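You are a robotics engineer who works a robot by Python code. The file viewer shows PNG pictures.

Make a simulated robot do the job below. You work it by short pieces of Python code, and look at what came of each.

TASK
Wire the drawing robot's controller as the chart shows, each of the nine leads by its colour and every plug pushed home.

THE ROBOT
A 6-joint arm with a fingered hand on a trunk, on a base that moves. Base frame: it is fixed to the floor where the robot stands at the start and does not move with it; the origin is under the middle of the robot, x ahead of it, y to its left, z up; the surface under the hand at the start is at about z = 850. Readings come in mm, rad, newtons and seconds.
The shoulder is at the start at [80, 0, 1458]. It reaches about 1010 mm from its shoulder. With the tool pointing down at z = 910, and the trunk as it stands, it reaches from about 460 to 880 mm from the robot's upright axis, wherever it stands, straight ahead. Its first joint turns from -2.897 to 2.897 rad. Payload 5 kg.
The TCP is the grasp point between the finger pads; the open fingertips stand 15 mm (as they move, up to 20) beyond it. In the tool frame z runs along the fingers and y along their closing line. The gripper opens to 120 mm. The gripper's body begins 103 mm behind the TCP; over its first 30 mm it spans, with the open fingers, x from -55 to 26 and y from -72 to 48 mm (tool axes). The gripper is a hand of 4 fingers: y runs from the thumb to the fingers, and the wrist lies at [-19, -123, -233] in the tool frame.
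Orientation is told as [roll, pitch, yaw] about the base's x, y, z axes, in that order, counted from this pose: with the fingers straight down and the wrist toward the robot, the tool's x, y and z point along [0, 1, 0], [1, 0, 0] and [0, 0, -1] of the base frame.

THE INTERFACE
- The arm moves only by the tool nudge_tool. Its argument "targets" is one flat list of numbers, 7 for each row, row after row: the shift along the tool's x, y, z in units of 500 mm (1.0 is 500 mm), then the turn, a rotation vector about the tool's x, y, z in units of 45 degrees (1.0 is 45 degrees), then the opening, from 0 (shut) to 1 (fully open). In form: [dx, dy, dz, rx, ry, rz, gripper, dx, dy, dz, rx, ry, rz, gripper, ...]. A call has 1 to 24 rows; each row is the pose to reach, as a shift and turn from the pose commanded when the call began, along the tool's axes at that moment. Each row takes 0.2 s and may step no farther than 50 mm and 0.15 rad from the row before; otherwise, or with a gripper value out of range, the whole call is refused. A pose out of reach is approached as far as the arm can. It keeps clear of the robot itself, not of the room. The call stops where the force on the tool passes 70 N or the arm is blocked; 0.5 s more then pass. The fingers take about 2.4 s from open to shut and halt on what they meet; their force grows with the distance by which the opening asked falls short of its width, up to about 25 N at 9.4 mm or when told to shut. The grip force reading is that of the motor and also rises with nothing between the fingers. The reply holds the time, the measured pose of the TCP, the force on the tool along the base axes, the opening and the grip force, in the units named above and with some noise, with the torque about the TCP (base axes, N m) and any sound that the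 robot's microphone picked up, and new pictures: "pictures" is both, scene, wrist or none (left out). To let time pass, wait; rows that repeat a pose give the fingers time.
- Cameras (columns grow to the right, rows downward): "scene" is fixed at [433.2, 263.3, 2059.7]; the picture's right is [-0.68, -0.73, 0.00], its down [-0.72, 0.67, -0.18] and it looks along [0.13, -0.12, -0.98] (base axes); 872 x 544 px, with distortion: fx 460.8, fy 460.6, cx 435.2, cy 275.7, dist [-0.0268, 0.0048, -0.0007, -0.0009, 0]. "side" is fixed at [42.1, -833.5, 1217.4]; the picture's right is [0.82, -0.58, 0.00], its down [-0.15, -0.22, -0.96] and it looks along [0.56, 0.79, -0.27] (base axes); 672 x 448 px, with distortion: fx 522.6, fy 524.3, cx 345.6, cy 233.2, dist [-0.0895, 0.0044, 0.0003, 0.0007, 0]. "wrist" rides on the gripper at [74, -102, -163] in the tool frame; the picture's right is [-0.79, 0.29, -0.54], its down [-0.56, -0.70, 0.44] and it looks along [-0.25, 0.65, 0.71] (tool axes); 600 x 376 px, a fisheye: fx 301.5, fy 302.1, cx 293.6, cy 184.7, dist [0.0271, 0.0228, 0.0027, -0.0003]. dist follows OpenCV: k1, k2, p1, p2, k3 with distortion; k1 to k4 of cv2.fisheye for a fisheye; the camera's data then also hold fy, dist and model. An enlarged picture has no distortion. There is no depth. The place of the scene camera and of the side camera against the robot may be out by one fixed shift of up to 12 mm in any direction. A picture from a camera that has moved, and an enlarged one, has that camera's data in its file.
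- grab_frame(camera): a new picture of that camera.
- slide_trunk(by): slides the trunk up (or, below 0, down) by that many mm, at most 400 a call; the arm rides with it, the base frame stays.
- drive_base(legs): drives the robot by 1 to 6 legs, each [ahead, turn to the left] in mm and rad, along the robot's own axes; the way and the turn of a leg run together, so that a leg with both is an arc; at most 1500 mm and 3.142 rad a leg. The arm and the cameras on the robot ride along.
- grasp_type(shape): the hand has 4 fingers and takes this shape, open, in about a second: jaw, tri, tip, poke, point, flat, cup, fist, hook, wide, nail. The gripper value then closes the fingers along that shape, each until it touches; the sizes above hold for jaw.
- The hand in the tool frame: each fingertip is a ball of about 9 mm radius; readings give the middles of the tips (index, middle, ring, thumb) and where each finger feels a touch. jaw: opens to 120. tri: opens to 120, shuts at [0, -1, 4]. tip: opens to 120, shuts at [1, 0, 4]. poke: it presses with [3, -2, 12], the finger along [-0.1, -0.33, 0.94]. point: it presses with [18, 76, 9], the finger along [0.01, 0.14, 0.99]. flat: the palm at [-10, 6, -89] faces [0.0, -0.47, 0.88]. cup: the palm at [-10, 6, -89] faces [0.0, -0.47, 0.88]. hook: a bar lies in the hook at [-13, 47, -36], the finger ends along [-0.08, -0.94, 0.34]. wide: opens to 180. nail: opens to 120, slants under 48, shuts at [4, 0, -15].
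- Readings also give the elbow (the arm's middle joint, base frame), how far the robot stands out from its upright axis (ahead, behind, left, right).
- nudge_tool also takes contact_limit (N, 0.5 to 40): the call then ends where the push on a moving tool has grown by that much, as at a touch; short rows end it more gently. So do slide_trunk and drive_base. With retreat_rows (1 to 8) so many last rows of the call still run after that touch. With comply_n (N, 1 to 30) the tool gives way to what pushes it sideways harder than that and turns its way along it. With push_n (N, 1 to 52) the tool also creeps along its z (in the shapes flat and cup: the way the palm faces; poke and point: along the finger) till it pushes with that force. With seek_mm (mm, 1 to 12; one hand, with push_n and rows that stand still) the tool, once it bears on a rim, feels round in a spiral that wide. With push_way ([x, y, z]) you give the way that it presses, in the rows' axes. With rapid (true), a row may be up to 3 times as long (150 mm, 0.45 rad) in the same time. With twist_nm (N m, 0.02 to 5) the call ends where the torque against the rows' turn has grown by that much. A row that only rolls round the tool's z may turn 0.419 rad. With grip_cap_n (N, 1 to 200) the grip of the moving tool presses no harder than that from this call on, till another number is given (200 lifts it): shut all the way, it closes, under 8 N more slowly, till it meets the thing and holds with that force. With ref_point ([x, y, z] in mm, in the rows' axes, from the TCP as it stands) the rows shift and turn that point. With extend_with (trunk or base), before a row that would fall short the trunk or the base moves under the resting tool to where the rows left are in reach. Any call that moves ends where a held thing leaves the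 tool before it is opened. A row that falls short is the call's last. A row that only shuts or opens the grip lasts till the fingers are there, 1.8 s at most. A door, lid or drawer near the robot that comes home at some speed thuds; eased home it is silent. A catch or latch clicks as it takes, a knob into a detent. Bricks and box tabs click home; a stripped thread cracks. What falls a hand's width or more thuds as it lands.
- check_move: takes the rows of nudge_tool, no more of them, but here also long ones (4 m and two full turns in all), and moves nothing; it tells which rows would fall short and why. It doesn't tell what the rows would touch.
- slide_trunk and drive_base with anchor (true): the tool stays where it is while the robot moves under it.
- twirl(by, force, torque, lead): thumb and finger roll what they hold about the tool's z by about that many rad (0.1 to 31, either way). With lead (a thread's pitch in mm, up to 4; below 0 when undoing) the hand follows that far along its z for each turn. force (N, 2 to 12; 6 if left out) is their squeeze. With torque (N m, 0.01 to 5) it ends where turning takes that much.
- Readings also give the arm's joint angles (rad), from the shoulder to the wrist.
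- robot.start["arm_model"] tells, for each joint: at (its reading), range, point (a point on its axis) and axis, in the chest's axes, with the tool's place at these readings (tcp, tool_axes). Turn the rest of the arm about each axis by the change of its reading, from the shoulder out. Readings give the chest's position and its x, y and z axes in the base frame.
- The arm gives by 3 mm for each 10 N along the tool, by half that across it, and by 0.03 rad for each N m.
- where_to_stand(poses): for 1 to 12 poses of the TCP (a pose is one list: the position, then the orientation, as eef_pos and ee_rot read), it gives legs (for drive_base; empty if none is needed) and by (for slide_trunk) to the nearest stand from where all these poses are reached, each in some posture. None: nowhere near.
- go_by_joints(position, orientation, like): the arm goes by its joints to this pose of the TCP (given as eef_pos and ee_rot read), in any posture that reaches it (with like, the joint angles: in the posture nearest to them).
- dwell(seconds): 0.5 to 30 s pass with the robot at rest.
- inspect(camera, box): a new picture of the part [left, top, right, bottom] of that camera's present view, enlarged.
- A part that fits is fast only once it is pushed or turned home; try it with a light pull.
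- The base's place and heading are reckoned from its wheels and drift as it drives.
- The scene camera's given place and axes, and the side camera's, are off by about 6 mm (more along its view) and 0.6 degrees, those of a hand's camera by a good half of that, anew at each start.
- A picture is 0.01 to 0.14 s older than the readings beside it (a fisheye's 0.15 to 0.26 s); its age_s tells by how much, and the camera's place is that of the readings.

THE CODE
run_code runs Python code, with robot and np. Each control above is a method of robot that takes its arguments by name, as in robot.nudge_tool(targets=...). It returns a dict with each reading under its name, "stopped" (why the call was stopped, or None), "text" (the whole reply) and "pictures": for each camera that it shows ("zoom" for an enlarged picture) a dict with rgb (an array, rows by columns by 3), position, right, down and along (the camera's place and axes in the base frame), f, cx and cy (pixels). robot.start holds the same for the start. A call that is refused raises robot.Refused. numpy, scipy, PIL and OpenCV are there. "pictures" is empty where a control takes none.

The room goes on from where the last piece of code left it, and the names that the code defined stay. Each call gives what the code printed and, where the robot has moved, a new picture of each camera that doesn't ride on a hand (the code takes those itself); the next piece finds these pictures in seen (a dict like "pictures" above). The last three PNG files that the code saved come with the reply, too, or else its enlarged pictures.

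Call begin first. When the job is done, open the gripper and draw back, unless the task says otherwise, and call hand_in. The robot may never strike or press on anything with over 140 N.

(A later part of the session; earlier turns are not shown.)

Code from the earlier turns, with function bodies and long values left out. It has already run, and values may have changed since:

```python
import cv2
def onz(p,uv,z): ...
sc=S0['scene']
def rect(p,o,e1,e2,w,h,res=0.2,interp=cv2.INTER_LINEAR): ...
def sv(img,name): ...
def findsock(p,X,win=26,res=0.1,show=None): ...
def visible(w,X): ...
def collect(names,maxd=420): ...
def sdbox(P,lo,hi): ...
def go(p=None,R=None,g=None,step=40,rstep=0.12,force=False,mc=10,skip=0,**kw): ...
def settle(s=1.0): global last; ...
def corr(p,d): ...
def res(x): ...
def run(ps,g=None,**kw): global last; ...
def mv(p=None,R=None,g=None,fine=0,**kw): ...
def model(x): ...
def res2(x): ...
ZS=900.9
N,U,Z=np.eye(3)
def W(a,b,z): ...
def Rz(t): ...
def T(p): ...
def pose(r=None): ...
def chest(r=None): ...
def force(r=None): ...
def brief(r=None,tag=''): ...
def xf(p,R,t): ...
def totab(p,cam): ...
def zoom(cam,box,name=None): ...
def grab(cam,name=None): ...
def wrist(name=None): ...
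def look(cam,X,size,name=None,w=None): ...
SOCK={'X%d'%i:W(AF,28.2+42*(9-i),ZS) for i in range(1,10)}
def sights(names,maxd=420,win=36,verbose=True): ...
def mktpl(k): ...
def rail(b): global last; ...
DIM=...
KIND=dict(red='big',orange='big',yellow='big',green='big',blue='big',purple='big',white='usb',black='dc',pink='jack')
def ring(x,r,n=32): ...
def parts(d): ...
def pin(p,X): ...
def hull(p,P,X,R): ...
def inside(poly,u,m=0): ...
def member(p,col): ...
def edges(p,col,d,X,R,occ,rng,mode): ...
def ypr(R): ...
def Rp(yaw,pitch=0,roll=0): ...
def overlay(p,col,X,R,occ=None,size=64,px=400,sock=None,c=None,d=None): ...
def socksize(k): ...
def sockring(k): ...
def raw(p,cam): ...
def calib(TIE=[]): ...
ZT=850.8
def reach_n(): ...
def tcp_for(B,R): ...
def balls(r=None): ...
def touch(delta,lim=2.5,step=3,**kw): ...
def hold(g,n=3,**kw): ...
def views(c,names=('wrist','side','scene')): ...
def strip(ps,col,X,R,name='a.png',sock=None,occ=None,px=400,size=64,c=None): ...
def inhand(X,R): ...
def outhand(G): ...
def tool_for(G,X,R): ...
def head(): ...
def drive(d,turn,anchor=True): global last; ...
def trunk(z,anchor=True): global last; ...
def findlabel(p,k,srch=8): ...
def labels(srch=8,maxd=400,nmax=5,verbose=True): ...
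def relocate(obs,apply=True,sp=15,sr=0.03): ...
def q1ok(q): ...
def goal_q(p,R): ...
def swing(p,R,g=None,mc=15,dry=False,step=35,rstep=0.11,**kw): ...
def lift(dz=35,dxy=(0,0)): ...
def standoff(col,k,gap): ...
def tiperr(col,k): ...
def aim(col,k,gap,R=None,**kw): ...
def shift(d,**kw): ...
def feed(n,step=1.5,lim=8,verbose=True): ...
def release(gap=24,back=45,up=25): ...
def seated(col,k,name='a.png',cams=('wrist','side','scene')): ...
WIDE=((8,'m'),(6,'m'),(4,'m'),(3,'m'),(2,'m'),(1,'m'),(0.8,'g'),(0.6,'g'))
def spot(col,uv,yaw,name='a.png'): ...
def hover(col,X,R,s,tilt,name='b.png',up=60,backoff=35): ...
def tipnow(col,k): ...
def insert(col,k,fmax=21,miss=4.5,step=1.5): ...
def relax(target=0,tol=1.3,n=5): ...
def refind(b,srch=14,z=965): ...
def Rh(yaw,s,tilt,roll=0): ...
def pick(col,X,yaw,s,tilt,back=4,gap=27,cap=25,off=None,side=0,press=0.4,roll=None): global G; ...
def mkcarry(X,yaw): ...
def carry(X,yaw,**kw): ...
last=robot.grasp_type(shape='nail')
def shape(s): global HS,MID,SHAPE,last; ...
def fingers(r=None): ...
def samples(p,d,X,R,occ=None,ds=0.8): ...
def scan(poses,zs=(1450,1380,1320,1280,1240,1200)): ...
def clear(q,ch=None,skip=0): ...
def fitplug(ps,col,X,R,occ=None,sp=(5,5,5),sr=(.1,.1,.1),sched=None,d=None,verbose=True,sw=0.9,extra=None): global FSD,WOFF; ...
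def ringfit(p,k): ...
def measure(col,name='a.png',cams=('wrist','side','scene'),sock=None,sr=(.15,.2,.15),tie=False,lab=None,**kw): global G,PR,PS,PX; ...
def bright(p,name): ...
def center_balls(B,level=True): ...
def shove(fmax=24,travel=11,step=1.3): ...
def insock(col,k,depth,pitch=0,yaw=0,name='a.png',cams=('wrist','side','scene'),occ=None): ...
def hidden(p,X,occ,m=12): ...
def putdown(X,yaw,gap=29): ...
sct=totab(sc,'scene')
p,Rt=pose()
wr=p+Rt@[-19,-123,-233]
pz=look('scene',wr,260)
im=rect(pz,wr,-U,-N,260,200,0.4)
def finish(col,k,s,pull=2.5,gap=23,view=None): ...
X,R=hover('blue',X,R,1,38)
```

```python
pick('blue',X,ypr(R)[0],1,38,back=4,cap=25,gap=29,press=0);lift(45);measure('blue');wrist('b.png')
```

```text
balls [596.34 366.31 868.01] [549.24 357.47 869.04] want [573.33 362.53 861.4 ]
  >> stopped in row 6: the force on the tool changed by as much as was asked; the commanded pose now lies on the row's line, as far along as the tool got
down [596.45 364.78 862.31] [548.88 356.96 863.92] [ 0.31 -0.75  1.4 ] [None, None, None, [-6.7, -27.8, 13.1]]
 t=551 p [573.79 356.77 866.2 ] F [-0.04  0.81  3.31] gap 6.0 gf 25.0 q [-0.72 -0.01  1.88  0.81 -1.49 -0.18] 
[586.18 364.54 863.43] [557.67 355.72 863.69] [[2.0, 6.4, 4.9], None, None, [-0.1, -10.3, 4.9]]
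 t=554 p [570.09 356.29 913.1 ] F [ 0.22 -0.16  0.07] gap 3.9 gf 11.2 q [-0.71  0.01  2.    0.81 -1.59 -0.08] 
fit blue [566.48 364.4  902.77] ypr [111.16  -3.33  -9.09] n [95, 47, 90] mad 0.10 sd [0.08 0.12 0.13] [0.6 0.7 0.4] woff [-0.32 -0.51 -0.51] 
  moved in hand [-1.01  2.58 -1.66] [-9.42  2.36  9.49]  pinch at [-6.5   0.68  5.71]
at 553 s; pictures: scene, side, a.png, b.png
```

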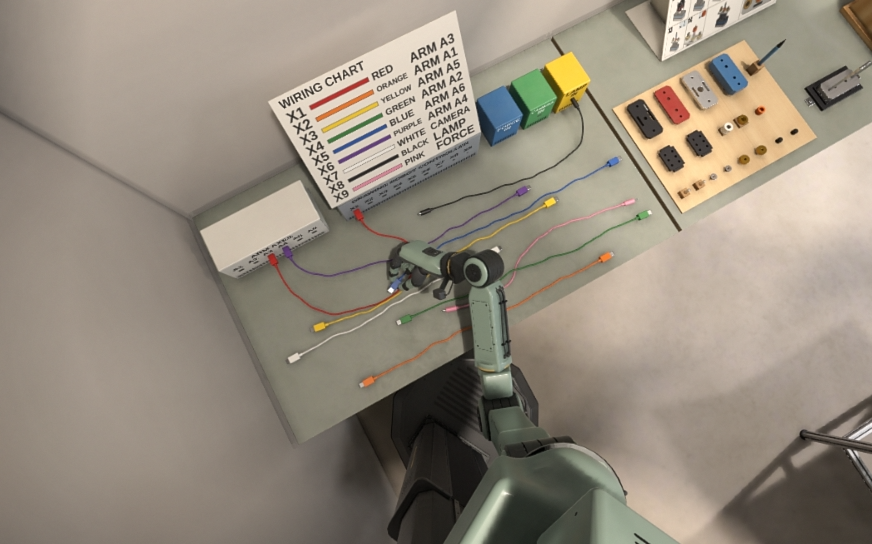

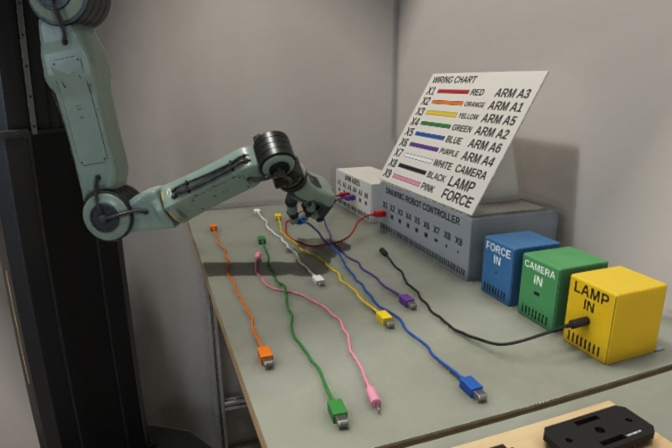

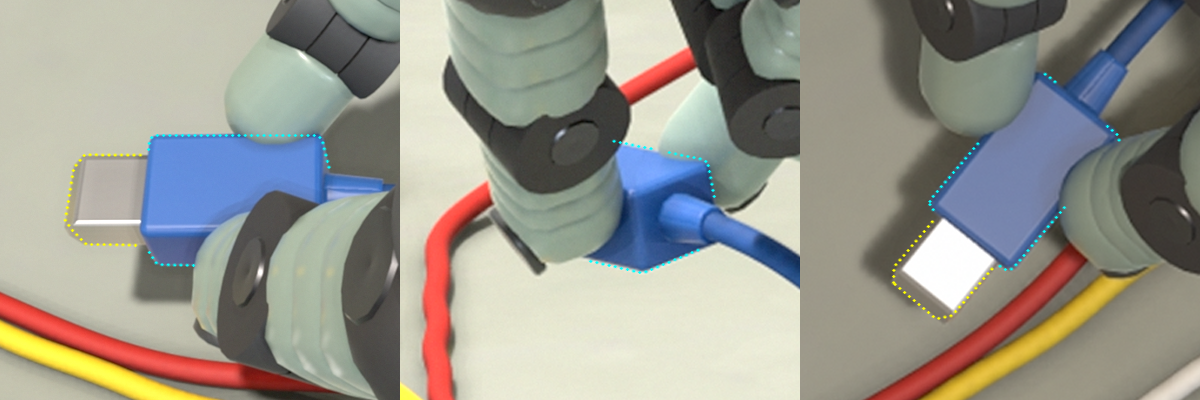

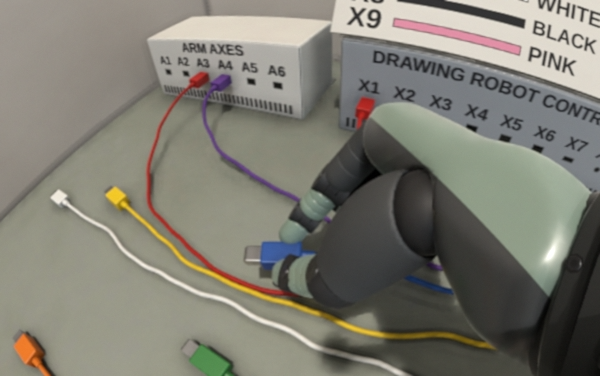

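```python
carry(W(712,450,895),75,step=12);putdown((712,450),75);p,Rt=pose();mv(p+[-12,-35,10],Rh(72,1,38),mc=0);settle(.5)
ps=views(W(712,450,858));occ=fingers();X,R=fitplug(ps,'blue',W(712,450,ZT+7),Rp(70),occ,sp=(8,8,.5),sr=(.03,.03,.3),sched=WIDE,sw=2);strip(ps,'blue',X,R,'a.png',occ=occ)
```

```text
t=557 p [712.73 441.01 904.4 ] F [-0.39  0.31 -0.6 ] gap 3.9 gf 11.1 q [-1.15  0.16  1.85  0.18 -1.24  0.86] 
  >> stopped in row 8: the force on the tool changed by as much as was asked; the commanded pose now lies on the row's line, as far along as the tool got
 t=560 p [711.3  438.65 867.6 ] F [ 0.1   0.03 -0.3 ] gap 5.0 gf 13.5 q [-1.14  0.13  1.77  0.19 -1.14  0.83] STOP: stopped in row 8: the force on the tool changed by as much as was asked; the commanded pose now lies on the row's line, as far along as the tool got
fit blue [711.84 450.29 857.64] ypr [75.99 -0.86 -1.23] n [125, 68, 121] mad 0.05 sd [0.07 0.11 0.13] [0.5 0.5 0.2] woff [ 0.54 -0.67 -2.12]
at 565 s; pictures: scene, side, a.png
```

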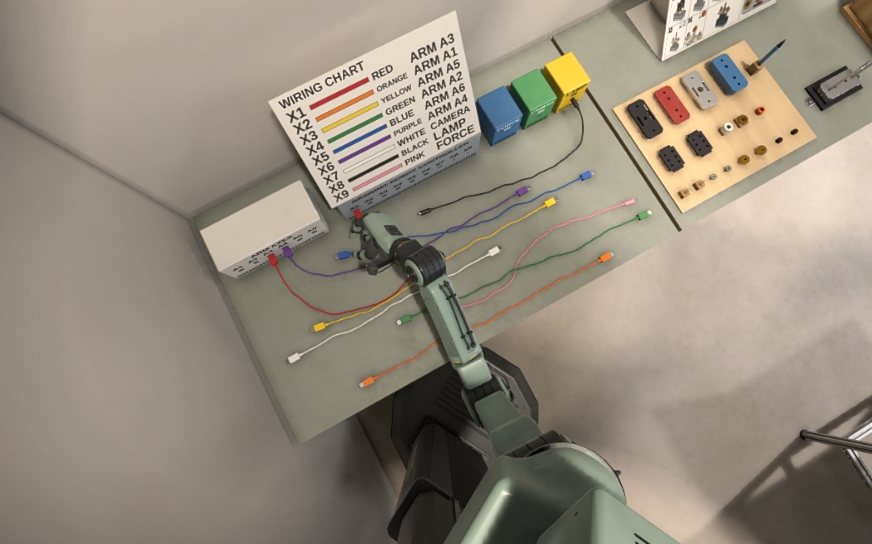

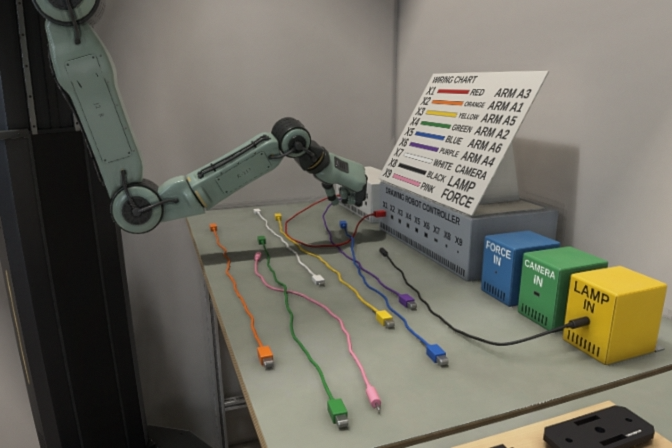

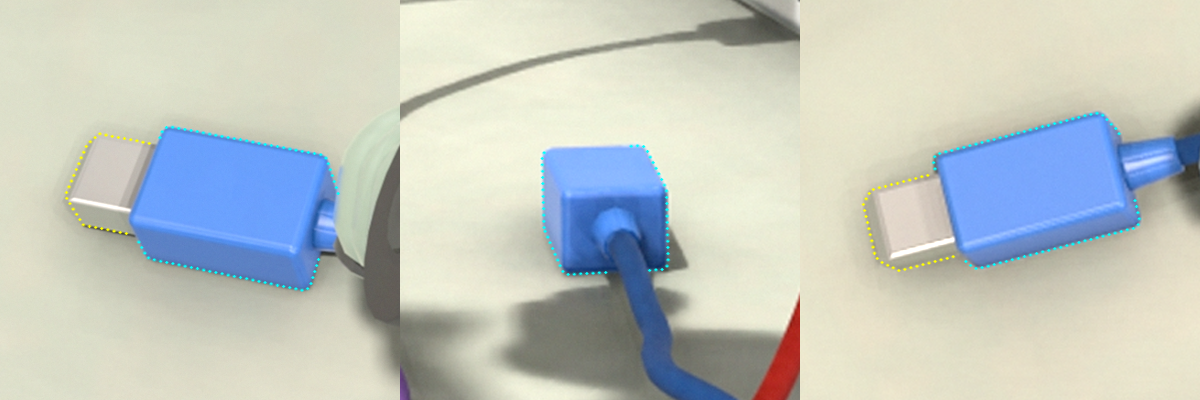

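```python
pick('blue',X,ypr(R)[0],1,38,back=4,cap=13,press=0.8);lift(30,(-4,0));hold(0.0,4,grip_cap_n=25);measure('blue',name=None)
carry(W(715,470,910),40);carry(W(730,484,903),0);aim('blue','A6',6);settle(.7);measure('blue',sock='A6');brief()
```

```text
balls [734.15 439.38 869.43] [688.39 451.16 870.03] want [711.41 445.74 861.18]
  >> stopped in row 6: the force on the tool changed by as much as was asked; the commanded pose now lies on the row's line, as far along as the tool got
down [730.56 438.26 862.03] [686.83 451.19 863.06] [-0.75  0.11  1.6 ] [None, None, None, [-7.5, -26.2, 14.2]]
pressed [731.29 436.4  861.89] [687.55 449.28 862.79] [-1.19  0.66  3.21] [None, None, None, [-6.5, -26.4, 15.0]]
 t=574 p [709.58 439.64 864.1 ] F [-0.76  0.56  2.52] gap 8.8 gf 13.2 q [-1.11  0.1   1.75  0.32 -1.02  0.51] 
[724.75 440.34 861.64] [694.82 448.45 862.09] [[1.8, 7.7, 4.9], None, None, [0.9, -10.8, 5.9]]
 t=576 p [705.88 438.01 893.8 ] F [ 0.11 -0.02 -0.59] gap 9.5 gf 5.7 q [-1.11  0.11  1.84  0.31 -1.1   0.54] 
fit blue [706.31 449.46 887.29] ypr [75.41 -1.32 -0.95] n [89, 23, 100] mad 0.08 sd [0.1  0.11 0.23] [0.9 0.7 0.4] woff [-0.65 -1.29 -1.63] 
  moved in hand [0.67 2.78 0.27] [-0.95  1.27 -0.51]  pinch at [-5.75 -1.77  3.19]
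 t=580 p [708.41 462.   918.3 ] F [ 0.38 -0.62  0.  ] gap 8.8 gf 11.4 q [-1.45  0.1   1.91 -0.47 -1.24  1.5 ] 
 t=582 p [716.6  481.93 907.7 ] F [1.06 0.29 0.5 ] gap 8.8 gf 11.3 q [-1.68  0.38  1.49 -0.89 -1.71  2.25] 
fit blue [755.79 483.78 900.12] ypr [1.92 1.53 0.4 ] n [93, 72, 84] mad 0.10 sd [0.12 0.08 0.09] [0.6 0.3 0.2] woff [ 1.62 -1.54 -1.18] 
  moved in hand [-3.81  0.1  -1.2 ] [ 0.35 -1.36  1.97]  pinch at [-3.31 -1.67  4.55]
  TIP-SOCKET [-8.54 -1.53 -0.06] ypr [1.92 1.53 0.4 ]
 t=584 p [748.44 481.   907.2 ] F [-0.    0.12 -0.06] gap 8.3 gf 11.2 q [-1.65  0.45  1.38 -0.89 -1.66  2.26]
at 584 s; pictures: scene, side, a.png
```

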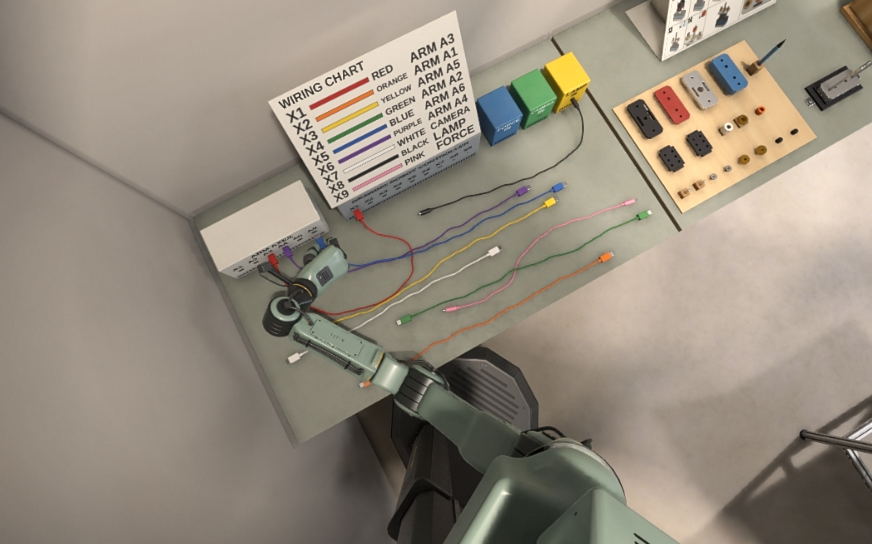

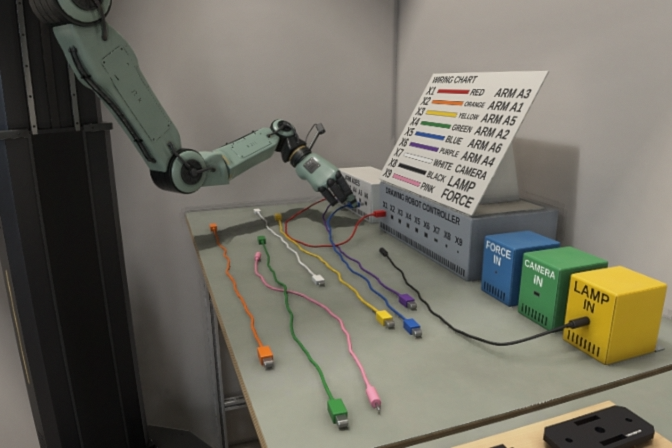

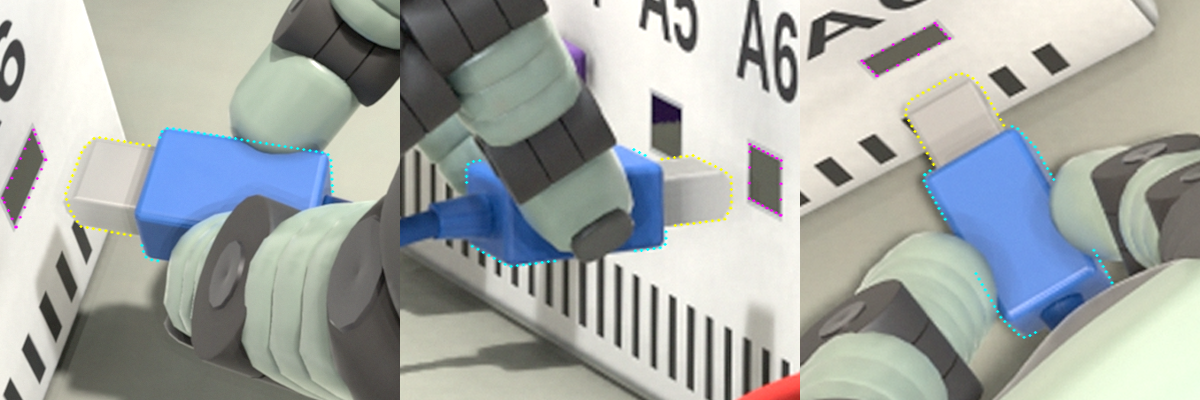

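```python
def plug_in(col,k,s,tol=2.2,ang=3.0,mc=0,tries=3,**kw):
    for i in range(tries):
        aim(col,k,4.5,mc=mc);settle(.6);measure(col,sock=k,**kw);e=tipnow(col,k);a=ypr(PR)
        if np.abs(e[1:]).max()<tol and np.abs(a[:2]).max()<ang and (DIM[KIND[col]].get('round') or abs(a[2])<ang): break
    else: print('not aligned');return False
    if insert(col,k): finish(col,k,s);return True
    return False
plug_in('blue','A6',1)
```

```text
fit blue [760.86 486.17 900.51] ypr [-0.39  0.48  1.5 ] n [91, 67, 78] mad 0.11 sd [0.13 0.1  0.1 ] [0.8 0.3 0.2] woff [ 0.76 -1.83 -0.99] 
  moved in hand [ 0.48 -2.03  0.15] [ 1.58 -0.83 -0.61]  pinch at [-3.35  0.62  3.95]
  TIP-SOCKET [-3.44 -0.23 -0.17] ypr [-0.39  0.48  1.5 ]
  >> heard: snap
-3.9(-0.2,1.4)F0,-0,-1 -2.2(-1.7,1.1)F0,0,-0 0.9(0.1,-1.3)F0,-0,-0 1.6(-0.2,-0.4)F-1,-1,0 1.9(-1.7,-0.4)F-2,-2,0 3.5(-0.6,0.3)F-3,-2,0 3.6(-0.5,0.4)F-4,-2,1 4.6(-1.2,-0.4)F-4,-1,0 6.5(-1.8,-0.4)F-4,-1,0 6.9(-1.6,-0.9)F-6,-2,1 8.6(-0.9,1.2)F-8,-1,1 8.6(-0.3,0.6)F-10,-1,1 11.0(-0.7,1.4)F-12,-1,1 13.2(0.2,0.3)F-9,-1,1
snap [[2.9, 8.8, 5.2], None, None, [1.2, -8.1, 2.9]]
  after [13.24 -0.84  0.23] [-10.93  -1.06   1.19] [[1.9, 8.6, 5.1], None, None, [0.6, -7.8, 4.2]]
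   relax 0 [768.35 483.99 908.  ] [-0.49  0.09 -0.31]
   relax 2.5 [768.49 485.79 907.8 ] [ 3.45 -0.39  0.67]
   relax 0 [769.33 484.98 907.3 ] [ 0.83 -0.5   0.78]
 t=610 p [769.25 485.27 907.2 ] F [-0.42 -0.18 -0.05] gap 22.1 gf 0.0 q [-1.63  0.53  1.25 -0.89 -1.67  2.29] 
fit blue [777.43 486.84 900.48] ypr [-1.58  0.38 -0.05] n [108, 94, 104] mad 0.06 sd [0.12 0.06 0.07] [0.3 0.4 0.2] woff [ 0.68 -2.74 -0.98] 
  SEAT blue A6 [ 0.13  0.63 -0.42]
at 614 s; pictures: scene, side, a.png, b.png
```

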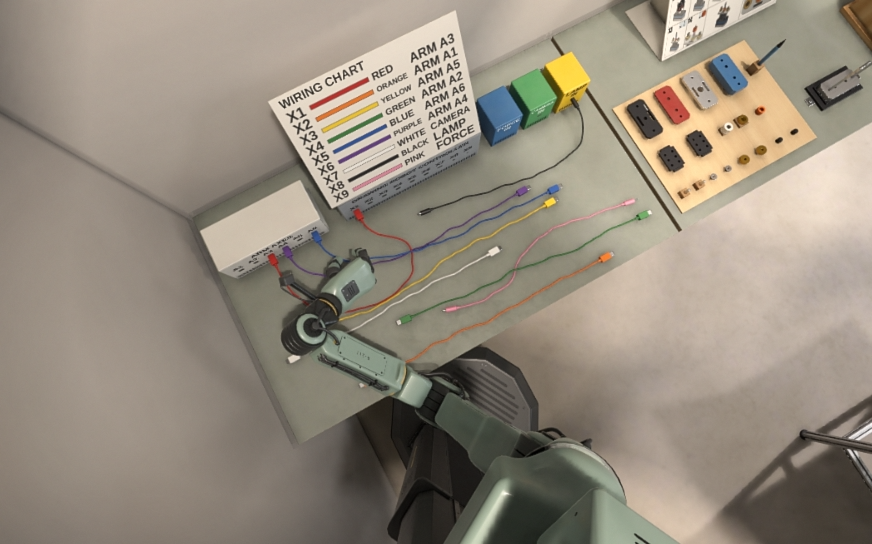

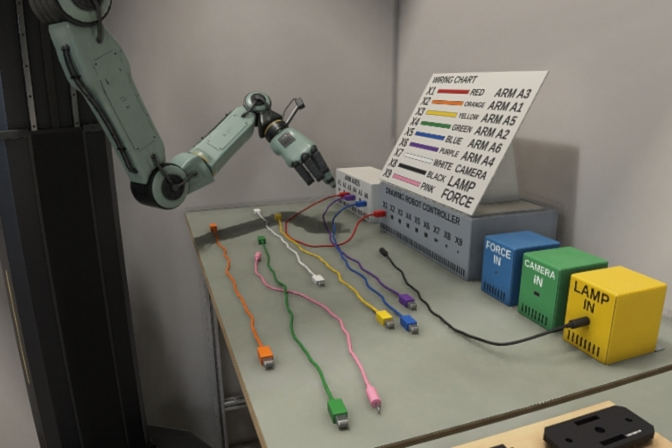

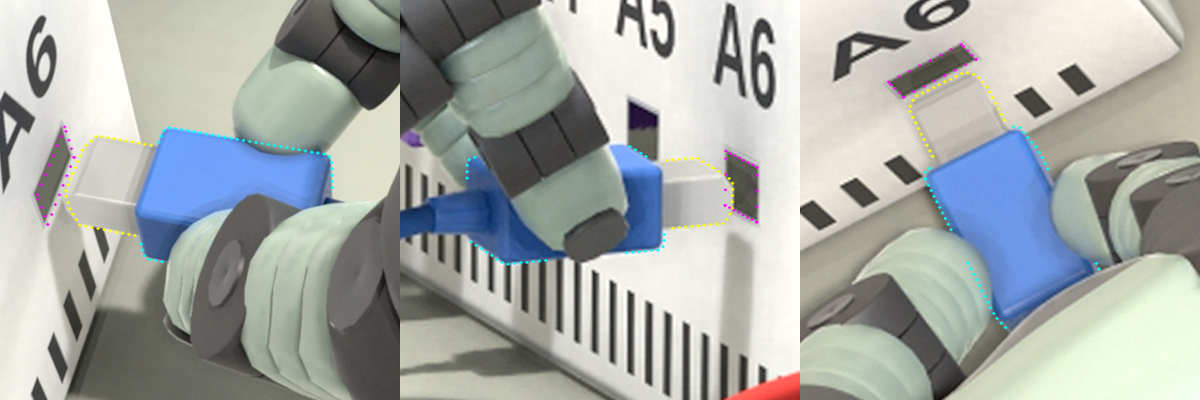

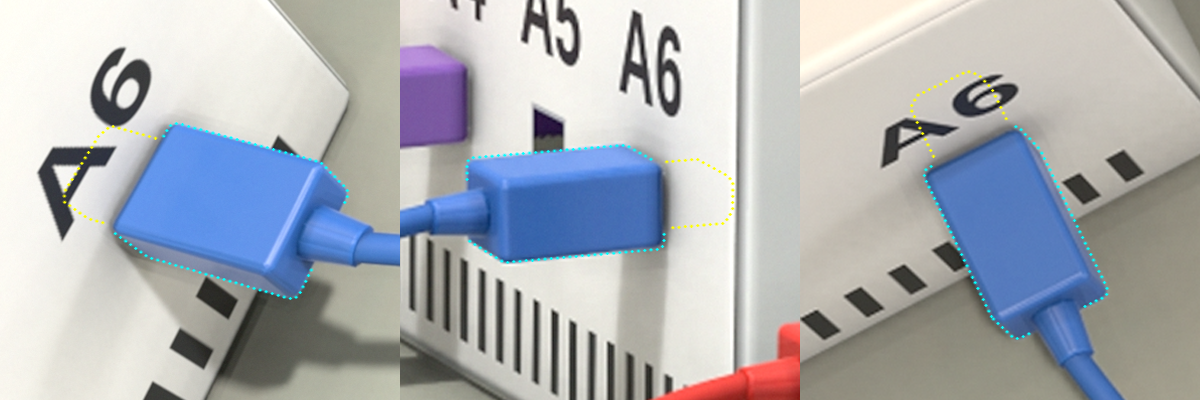

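```python
COL='yellow';swing(W(600,470,990),Rh(85,1,38),29/120)
X,R=spot('yellow',(319,327),90)
X,R=hover('yellow',X,R,1,38)
```

```text
swing 19 ((88.7, 'table', 20), 1, 0) to q [-1.11  0.02  2.24  0.43 -1.47  0.49]
fit yellow [570.68 590.58 857.8 ] ypr [81.55 -0.01 -0.49] n [127] mad 0.08 sd [0.06 0.12 0.05] [0.5 0.6 0.3] woff [0. 0. 0.] 
swing 4 ((53.3, 'table', 1), 1, 0) to q [-1.44 -0.13  2.18  0.1  -1.16  0.8 ]
 t=620 p [564.47 553.13 921.  ] F [-0.1   0.12  0.23] gap 25.2 gf 0.0 q [-1.44 -0.13  2.18  0.11 -1.17  0.8 ] 
fit yellow [570.54 590.55 857.73] ypr [81.07 -0.56 -1.29] n [98, 67, 121] mad 0.02 sd [0.06 0.12 0.14] [0.5 0.5 0.2] woff [ 1.07 -1.86 -1.42]
at 621 s; pictures: scene, side, a.png, b.png
```

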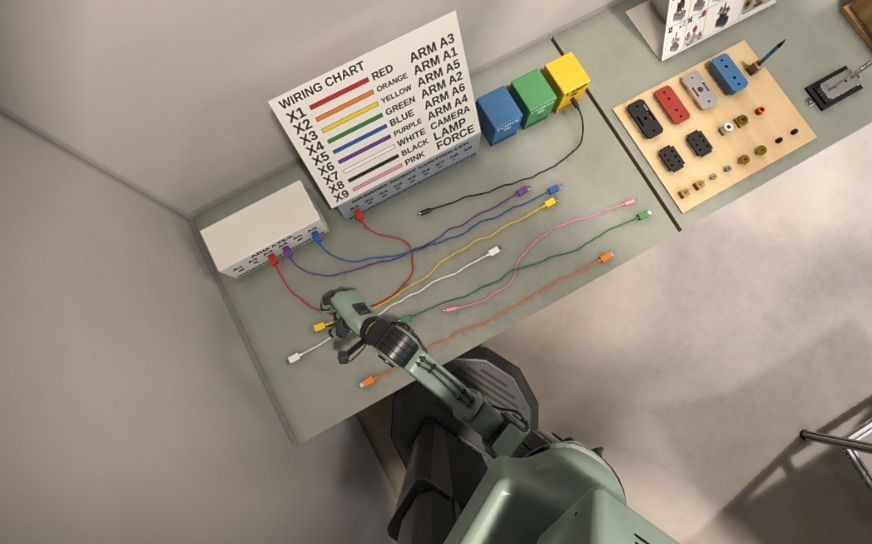

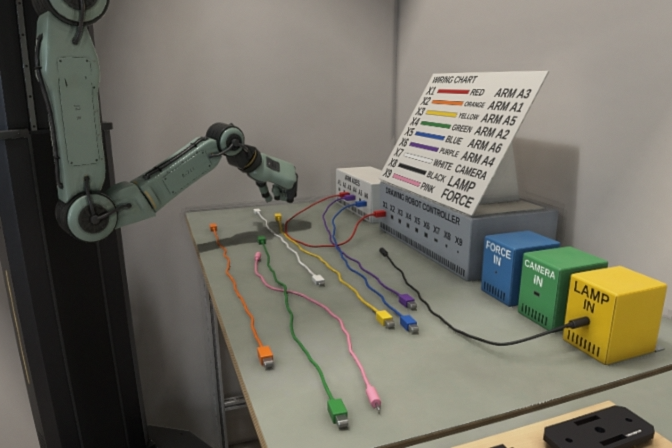

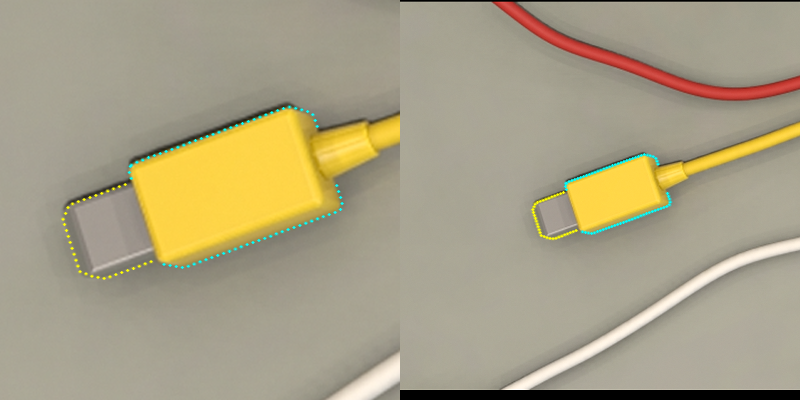

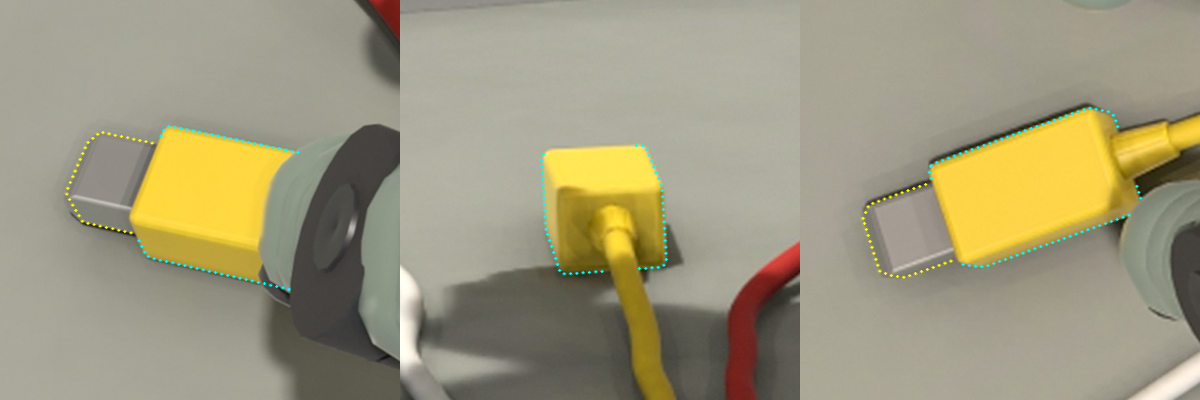

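```python
def take(col,X,R,s,tilt,dxy=(0,0),name=None,**kw):
    global COL;COL=col
    kw.setdefault('cap',13);kw.setdefault('press',0.8)
    pick(col,X,ypr(R)[0],s,tilt,**kw);lift(35,dxy);hold(0.0,4,grip_cap_n=25);return measure(col,name=name)
take('yellow',X,R,1,36)
carry(W(640,540,930),40);carry(W(728,528,930),0);aim('yellow','A5',14);settle(.7);measure('yellow',sock='A5');brief();print(last.get('touch'))
```

```text
balls [594.81 581.87 868.16] [548.83 590.65 870.1 ] want [570.99 584.74 861.88]
  >> stopped in row 5: the force on the tool changed by as much as was asked; the commanded pose now lies on the row's line, as far along as the tool got
down [596.35 581.56 861.86] [551.7  589.38 863.69] [0.94 0.36 0.  ] [None, None, None, [-9.0, -24.7, 13.9]]
pressed [596.44 581.1  862.12] [551.74 589.18 863.61] [0.41 0.14 2.75] [None, None, None, [-6.8, -25.3, 15.4]]
 t=629 p [572.47 581.81 865.3 ] F [0.29 0.52 1.72] gap 12.9 gf 5.9 q [-1.54 -0.11  2.01 -0.02 -1.03  0.89] 
[587.   583.23 862.23] [555.82 587.12 862.55] [[2.2, 8.4, 6.0], None, None, [0.2, -11.1, 5.3]]
 t=632 p [571.79 582.04 902.4 ] F [ 0.28  0.01 -0.02] gap 12.8 gf 5.8 q [-1.55 -0.09  2.1  -0.02 -1.14  0.89] 
fit yellow [571.52 590.26 894.83] ypr [79.81  0.41 -0.66] n [90, 36, 97] mad 0.07 sd [0.07 0.13 0.21] [0.7 0.6 0.3] woff [ 1.37 -1.23 -0.38] 
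  moved in hand [ 1.46 -0.47  0.1 ] [-0.66 -0.4  -1.32]  pinch at [-4.17 -0.78  5.2 ]
 t=635 p [635.92 532.13 935.7 ] F [-0.12  0.07  0.  ] gap 10.8 gf 10.7 q [-1.69  0.08  2.02 -0.61 -1.49  1.59] 
 t=638 p [719.67 526.57 939.2 ] F [ 0.35 -0.53 -0.6 ] gap 10.8 gf 11.5 q [-1.73  0.5   1.42 -0.89 -1.82  2.2 ] 
fit yellow [748.6  530.07 900.63] ypr [0.79 1.54 1.45] n [87, 76, 57] mad 0.09 sd [0.12 0.12 0.09] [0.7 0.3 0.3] woff [ 0.2  -1.51 -0.13] 
  moved in hand [-2.58  1.16 -0.48] [ 1.6  -1.34  0.81]  pinch at [-1.42 -1.32  5.07]
  TIP-SOCKET [-15.72   2.23   0.45] ypr [0.79 1.54 1.45]
 t=640 p [743.11 527.21 908.6 ] F [-0.06  0.   -0.34] gap 10.8 gf 11.7 q [-1.71  0.53  1.27 -0.87 -1.73  2.27] 
[[1.9, 7.9, 5.3], None, None, [2.4, -9.2, 4.7]]
at 640 s; pictures: scene, side, a.png
```

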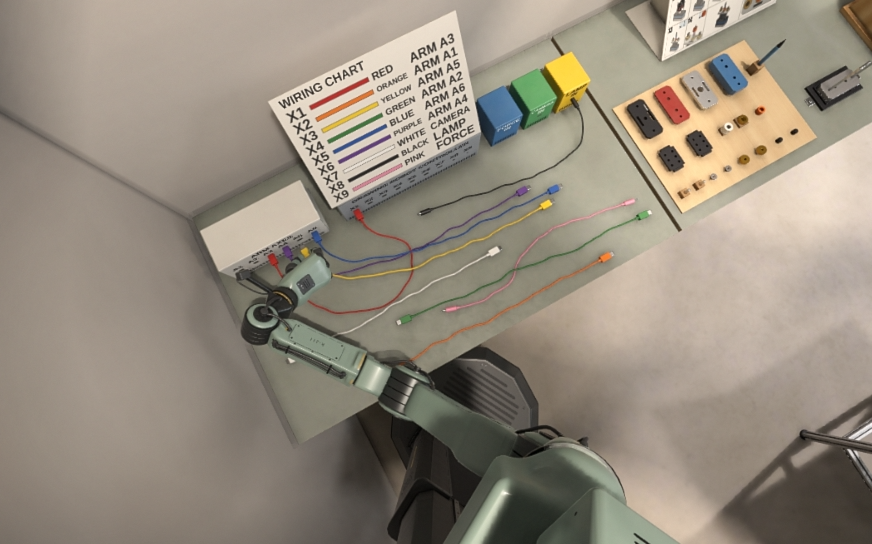

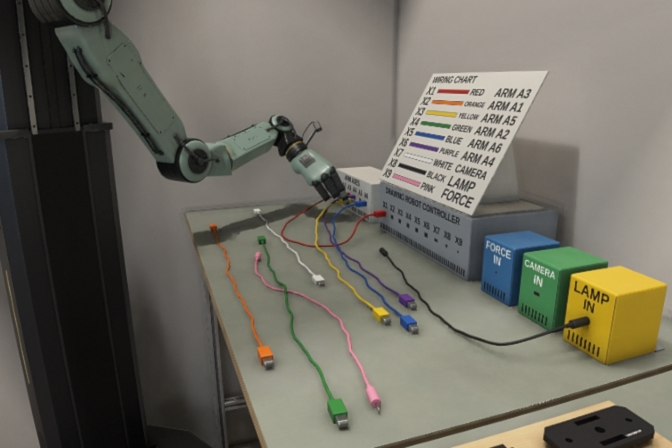

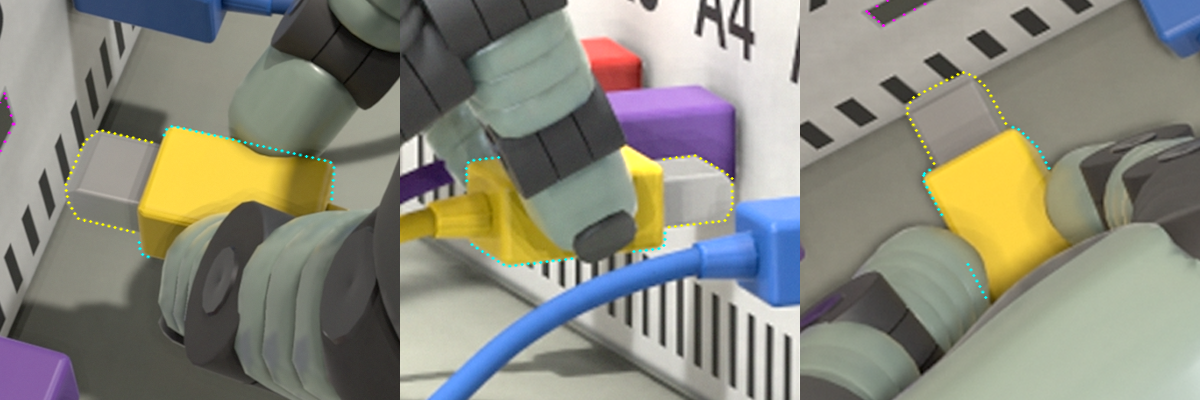

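```python
plug_in('yellow','A5',1)
```

```text
fit yellow [760.32 527.95 901.78] ypr [ 2.95  6.02 -2.01] n [91, 55, 63] mad 0.16 sd [0.13 0.14 0.12] [1.1 0.4 0.3] woff [ 0.42 -1.16 -1.11] 
  moved in hand [ 0.49 -1.26  3.31] [-2.22 -6.52  2.58]  pinch at [-1.45 -0.03  2.48]
  TIP-SOCKET [-4.16  1.12  3.71] ypr [ 2.95  6.02 -2.01]
fit yellow [758.86 528.55 900.75] ypr [ 1.49 -1.13 -2.18] n [96, 51, 29] mad 0.12 sd [0.19 0.18 0.14] [1.1 0.4 0.3] woff [ 1.99 -0.8  -0.99] 
  moved in hand [-0.64  0.22 -1.99] [-1.88  1.17  1.6 ]  pinch at [-2.23 -0.46  4.19]
  TIP-SOCKET [-5.45  1.04 -0.68] ypr [ 1.49 -1.13 -2.18]
  >> heard: snap
-4.2(-0.2,-0.2)F0,0,-0 -2.5(-1.0,-1.1)F-0,-0,-0 -1.5(-0.8,0.4)F0,0,-0 -0.6(1.0,0.3)F-0,-0,-0 0.9(0.4,-0.2)F-0,-0,0 2.5(0.2,-0.5)F-3,-1,0 3.5(-0.0,0.8)F-3,-1,0 4.8(-1.0,1.0)F-4,-1,1 6.2(0.1,1.1)F-4,0,1 6.7(0.5,1.3)F-5,-1,0 8.5(0.6,-0.0)F-8,-1,1 8.6(0.2,1.8)F-9,-0,1 8.5(0.5,1.6)F-10,-1,1 9.4(-0.6,0.6)F-12,0,1 10.3(-1.3,1.8)F-15,0,1 10.6(-1.3,1.7)F-16,-0,0 13.6(0.4,-0.1)F-13,0,1
snap [[1.9, 8.3, 4.8], None, None, [1.0, -9.0, 2.6]]
  after [14.07  0.65 -0.05] [-16.01  -0.49  -0.47] [[2.0, 8.0, 5.3], None, None, [0.4, -9.0, 2.6]]
   relax 0 [771.78 527.28 908.  ] [-0.02  1.11 -0.37]
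   relax 2.5 [771.44 527.4  907.8 ] [2.59 0.51 0.08]
   relax 0 [771.73 527.48 907.8 ] [0.56 0.21 1.04]
 t=668 p [771.95 527.43 907.7 ] F [-0.02 -0.08  0.32] gap 23.0 gf 0.1 q [-1.66  0.7   1.02 -0.79 -1.76  2.27] 
Traceback (most recent call last):
  File "code85", line 7, in plug_in
    if insert(col,k): finish(col,k,s);return True
                      ~~~~~~^^^^^^^^^
  File "code80", line 4, in finish
    p,Rt=pose();mv(p+[-55,-50 if k[0]=='A' else 0,45],Rt,mc=0);settle(.5);return seated(col,k,'b.png')
                ~~^^^^^^^^^^^^^^^^^^^^^^^^^^^^^^^^^^^^^^^^^^^^
  File "code19", line 22, in mv
    sync();go(p,R,g,**kw)
           ~~^^^^^^^^^^^^
  File "code13", line 20, in go
    raise RuntimeError('path not reachable: '+str([(t[0][JI].round(2),round(t[1],1)) for t in tr if t[1]>3 or t[2]>0.7][:2]))
RuntimeError: path not reachable: [(array([-1.68,  0.45,  1.67, -0.9 , -2.01,  1.97]), np.float64(16.4))]
at 670 s; pictures: scene, side, a.png
```

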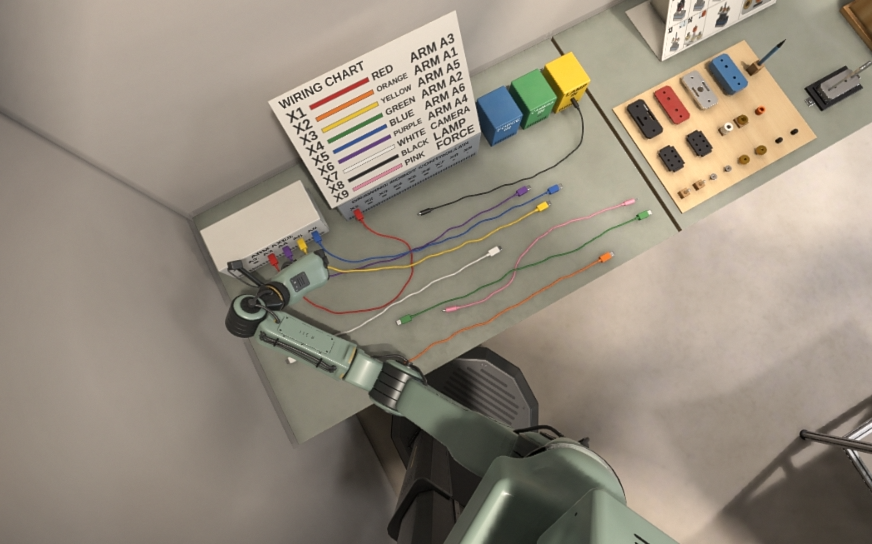

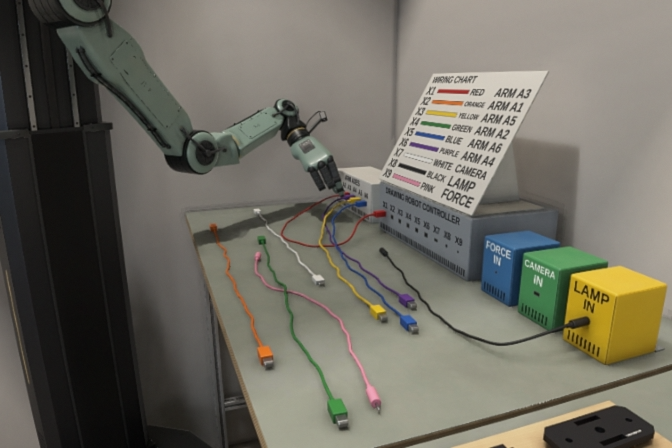

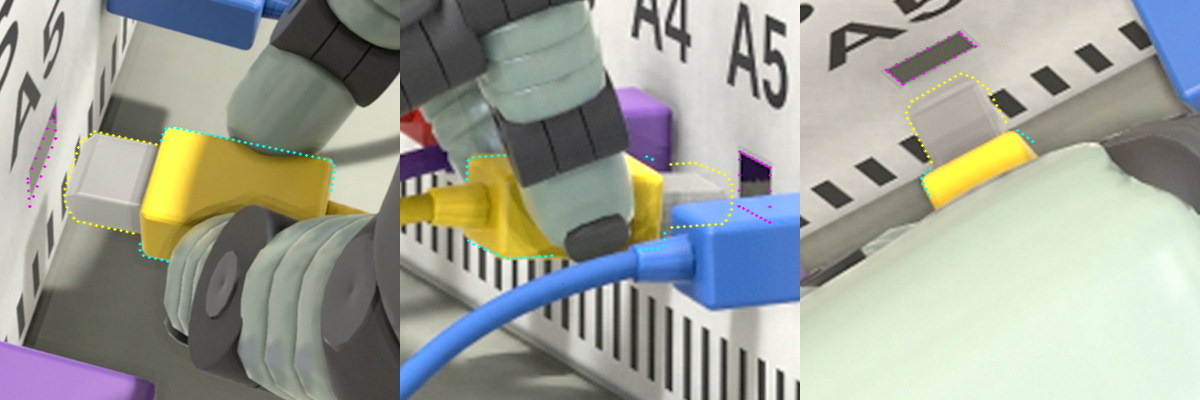

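```python
def finish(col,k,s,pull=2.5,gap=23):
    relax();relax(pull,1.0);relax(0,1.5);release(gap)
    p,Rt=pose();swing(p+[-55,-50 if k[0]=='A' else 0,40],Rh(0 if s<0 else 20,s,42),mc=0);settle(.5);return seated(col,k,'b.png')
p,Rt=pose();swing(p+[-55,-50,40],Rh(20,1,42),mc=0);settle(.5);seated('yellow','A5','c.png')
swing(W(640,330,990),Rh(80,1,30));shape('nail');hold(24/120,1);COL='black'
X,R=spot('black',(424,212),90)
X,R=hover('black',X,R,1,30,up=65,backoff=45)
```

```text
swing 5 ((61.2, 'arm', 1), 1, 0) to q [-1.65  0.15  1.99 -0.79 -1.56  1.82]
fit yellow [777.48 528.77 900.84] ypr [-1.49 -0.08  2.05] n [96, 80, 103] mad 0.10 sd [0.12 0.06 0.08] [0.4 0.3 0.2] woff [ 0.85 -1.53 -0.66] 
  SEAT yellow A5 [ 0.18  0.56 -0.06]
swing 12 ((90.3, 'table', 20), 1, 0) to q [-0.83  0.15  2.15  0.46 -1.61  0.29]
fit black [713.06 200.67 857.3 ] ypr [82.95  0.   -0.  ] n [48] mad 0.10 sd [0.12 0.36 0.05] [0.1 0.6 0.9] woff [0. 0. 0.] 
swing 6 ((27.0, 'chart', 10), 1, 0) to q [-0.54  0.35  1.59  0.64 -1.43 -0.11]
 t=681 p [709.29 159.16 904.7 ] F [0.1  0.12 0.  ] gap 27.9 gf 0.1 q [-0.53  0.36  1.58  0.64 -1.43 -0.11] 
fit black [713.23 201.17 857.23] ypr [82.12 -0.56 -0.01] n [104, 59, 107] mad 0.06 sd [0.08 0.13 0.14] [0.1 0.7 0.3] woff [-1.28 -2.71  2.96]
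at 681 s; pictures: scene, side, c.png, a.png, b.png
```

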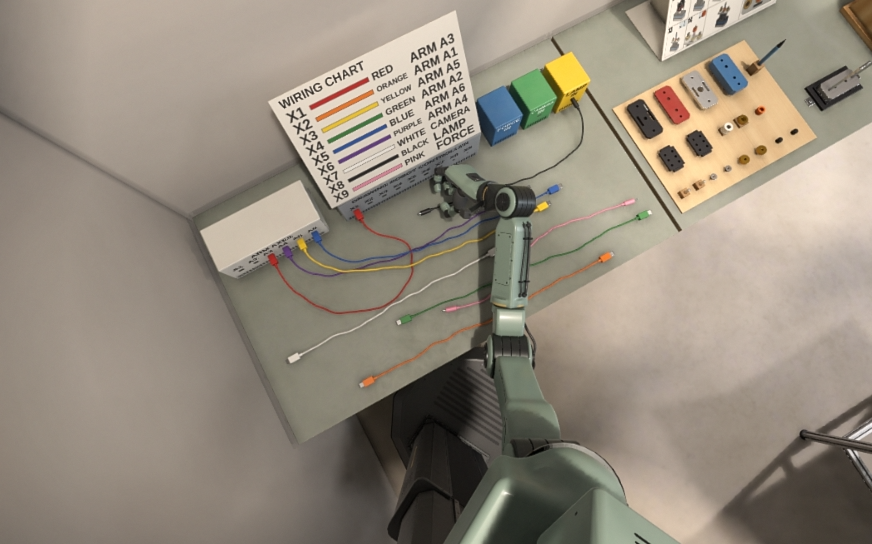

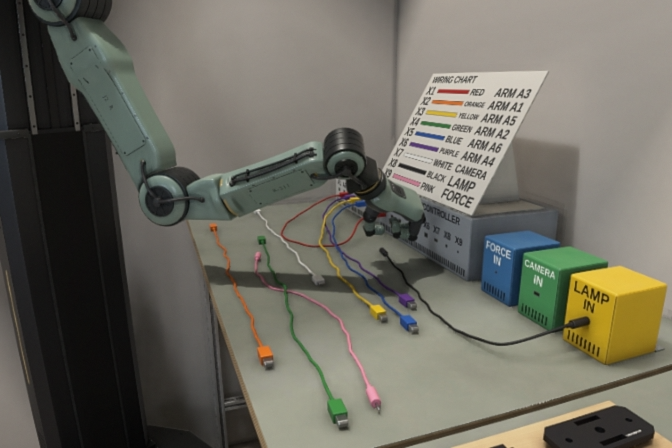

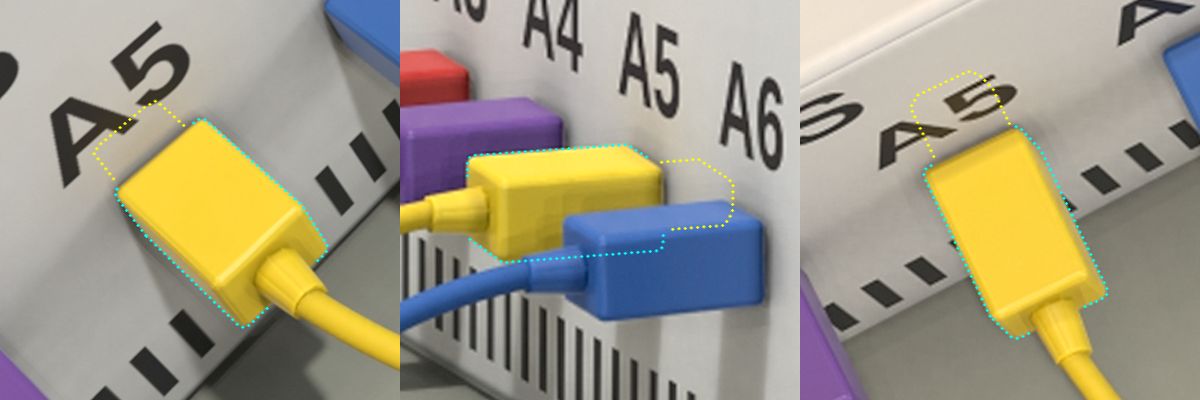

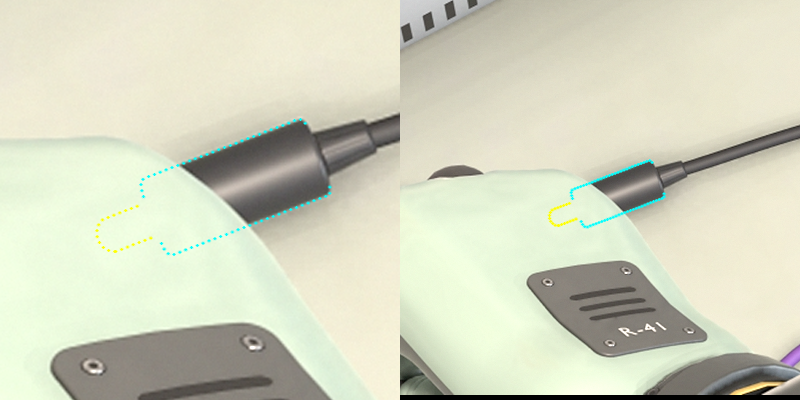

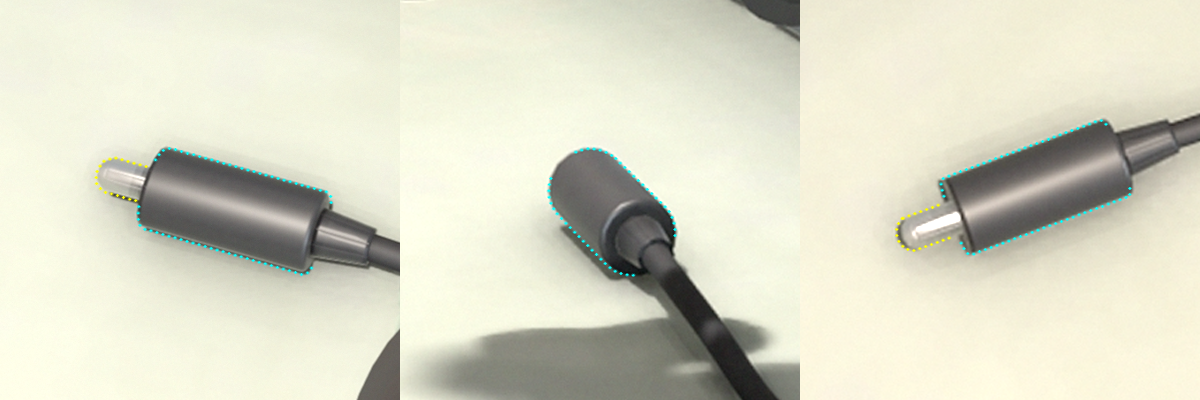

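```python
pick('black',X,82.5,1,30,back=4,gap=23,cap=10,press=1.2,off=np.array([0.7,-1.4,-0.8]))
lift(35,(-5,0));measure('black',name=None)
hold(0.0,5,grip_cap_n=24);settle(1);measure('black');print(last.get('touch'),last['fingertips'])
```

```text
balls [733.31 191.93 871.48] [693.37 198.12 871.89] want [713.4 195.8 862.5]
down [732.5  191.09 860.08] [690.98 196.44 861.23] [-0.22  0.04  2.2 ] [None, None, None, [-2.9, -20.4, -6.2]]
pressed [732.5  191.09 859.88] [690.76 196.32 862.09] [-0.51 -0.14  2.52] [None, None, None, [-2.2, -22.9, -6.7]]
 t=690 p [712.76 198.11 843.8 ] F [-0.36 -0.01  2.12] gap 6.1 gf 10.2 q [-0.61  0.29  1.5   0.62 -1.26 -0.13] 
[721.37 193.37 859.32] [695.23 194.51 859.91] [[4.4, 4.6, -13.8], None, None, [2.8, -9.7, -12.9]]
 t=693 p [707.58 196.2  879.1 ] F [-0.18 -0.03 -0.26] gap 4.3 gf 4.3 q [-0.6   0.29  1.6   0.61 -1.35 -0.08] 
fit black [708.46 196.4  892.47] ypr [87.67  1.87 -0.26] n [41, 17, 62] mad 0.18 sd [0.15 0.25 0.3 ] [0.1 1.3 0.7] woff [-1.22 -0.09  3.3 ] pinch 3.0
  moved in hand [-1.46  0.05 -0.06] [-0.   -1.84  5.22]  pinch at [-3.23  4.21  2.17]
fit black [709.36 197.21 892.92] ypr [86.44 -2.05 -0.26] n [35, 13, 61] mad 0.17 sd [0.13 0.25 0.26] [0.1 1.2 0.7] woff [-2.47  0.34  2.61] pinch 3.1
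  moved in hand [ 0.83 -0.77  0.41] [-0.    3.93 -1.21]  pinch at [-4.6   5.74  0.85]
[[3.4, 3.8, -12.1], None, None, [3.4, -9.1, -11.1]] [[4.7, 8.6, -13.2], [-10.9, -3.2, -69.6], [-33.2, -5.0, -76.7], [3.3, -15.9, -16.4]]
at 695 s; pictures: scene, side, a.png
```

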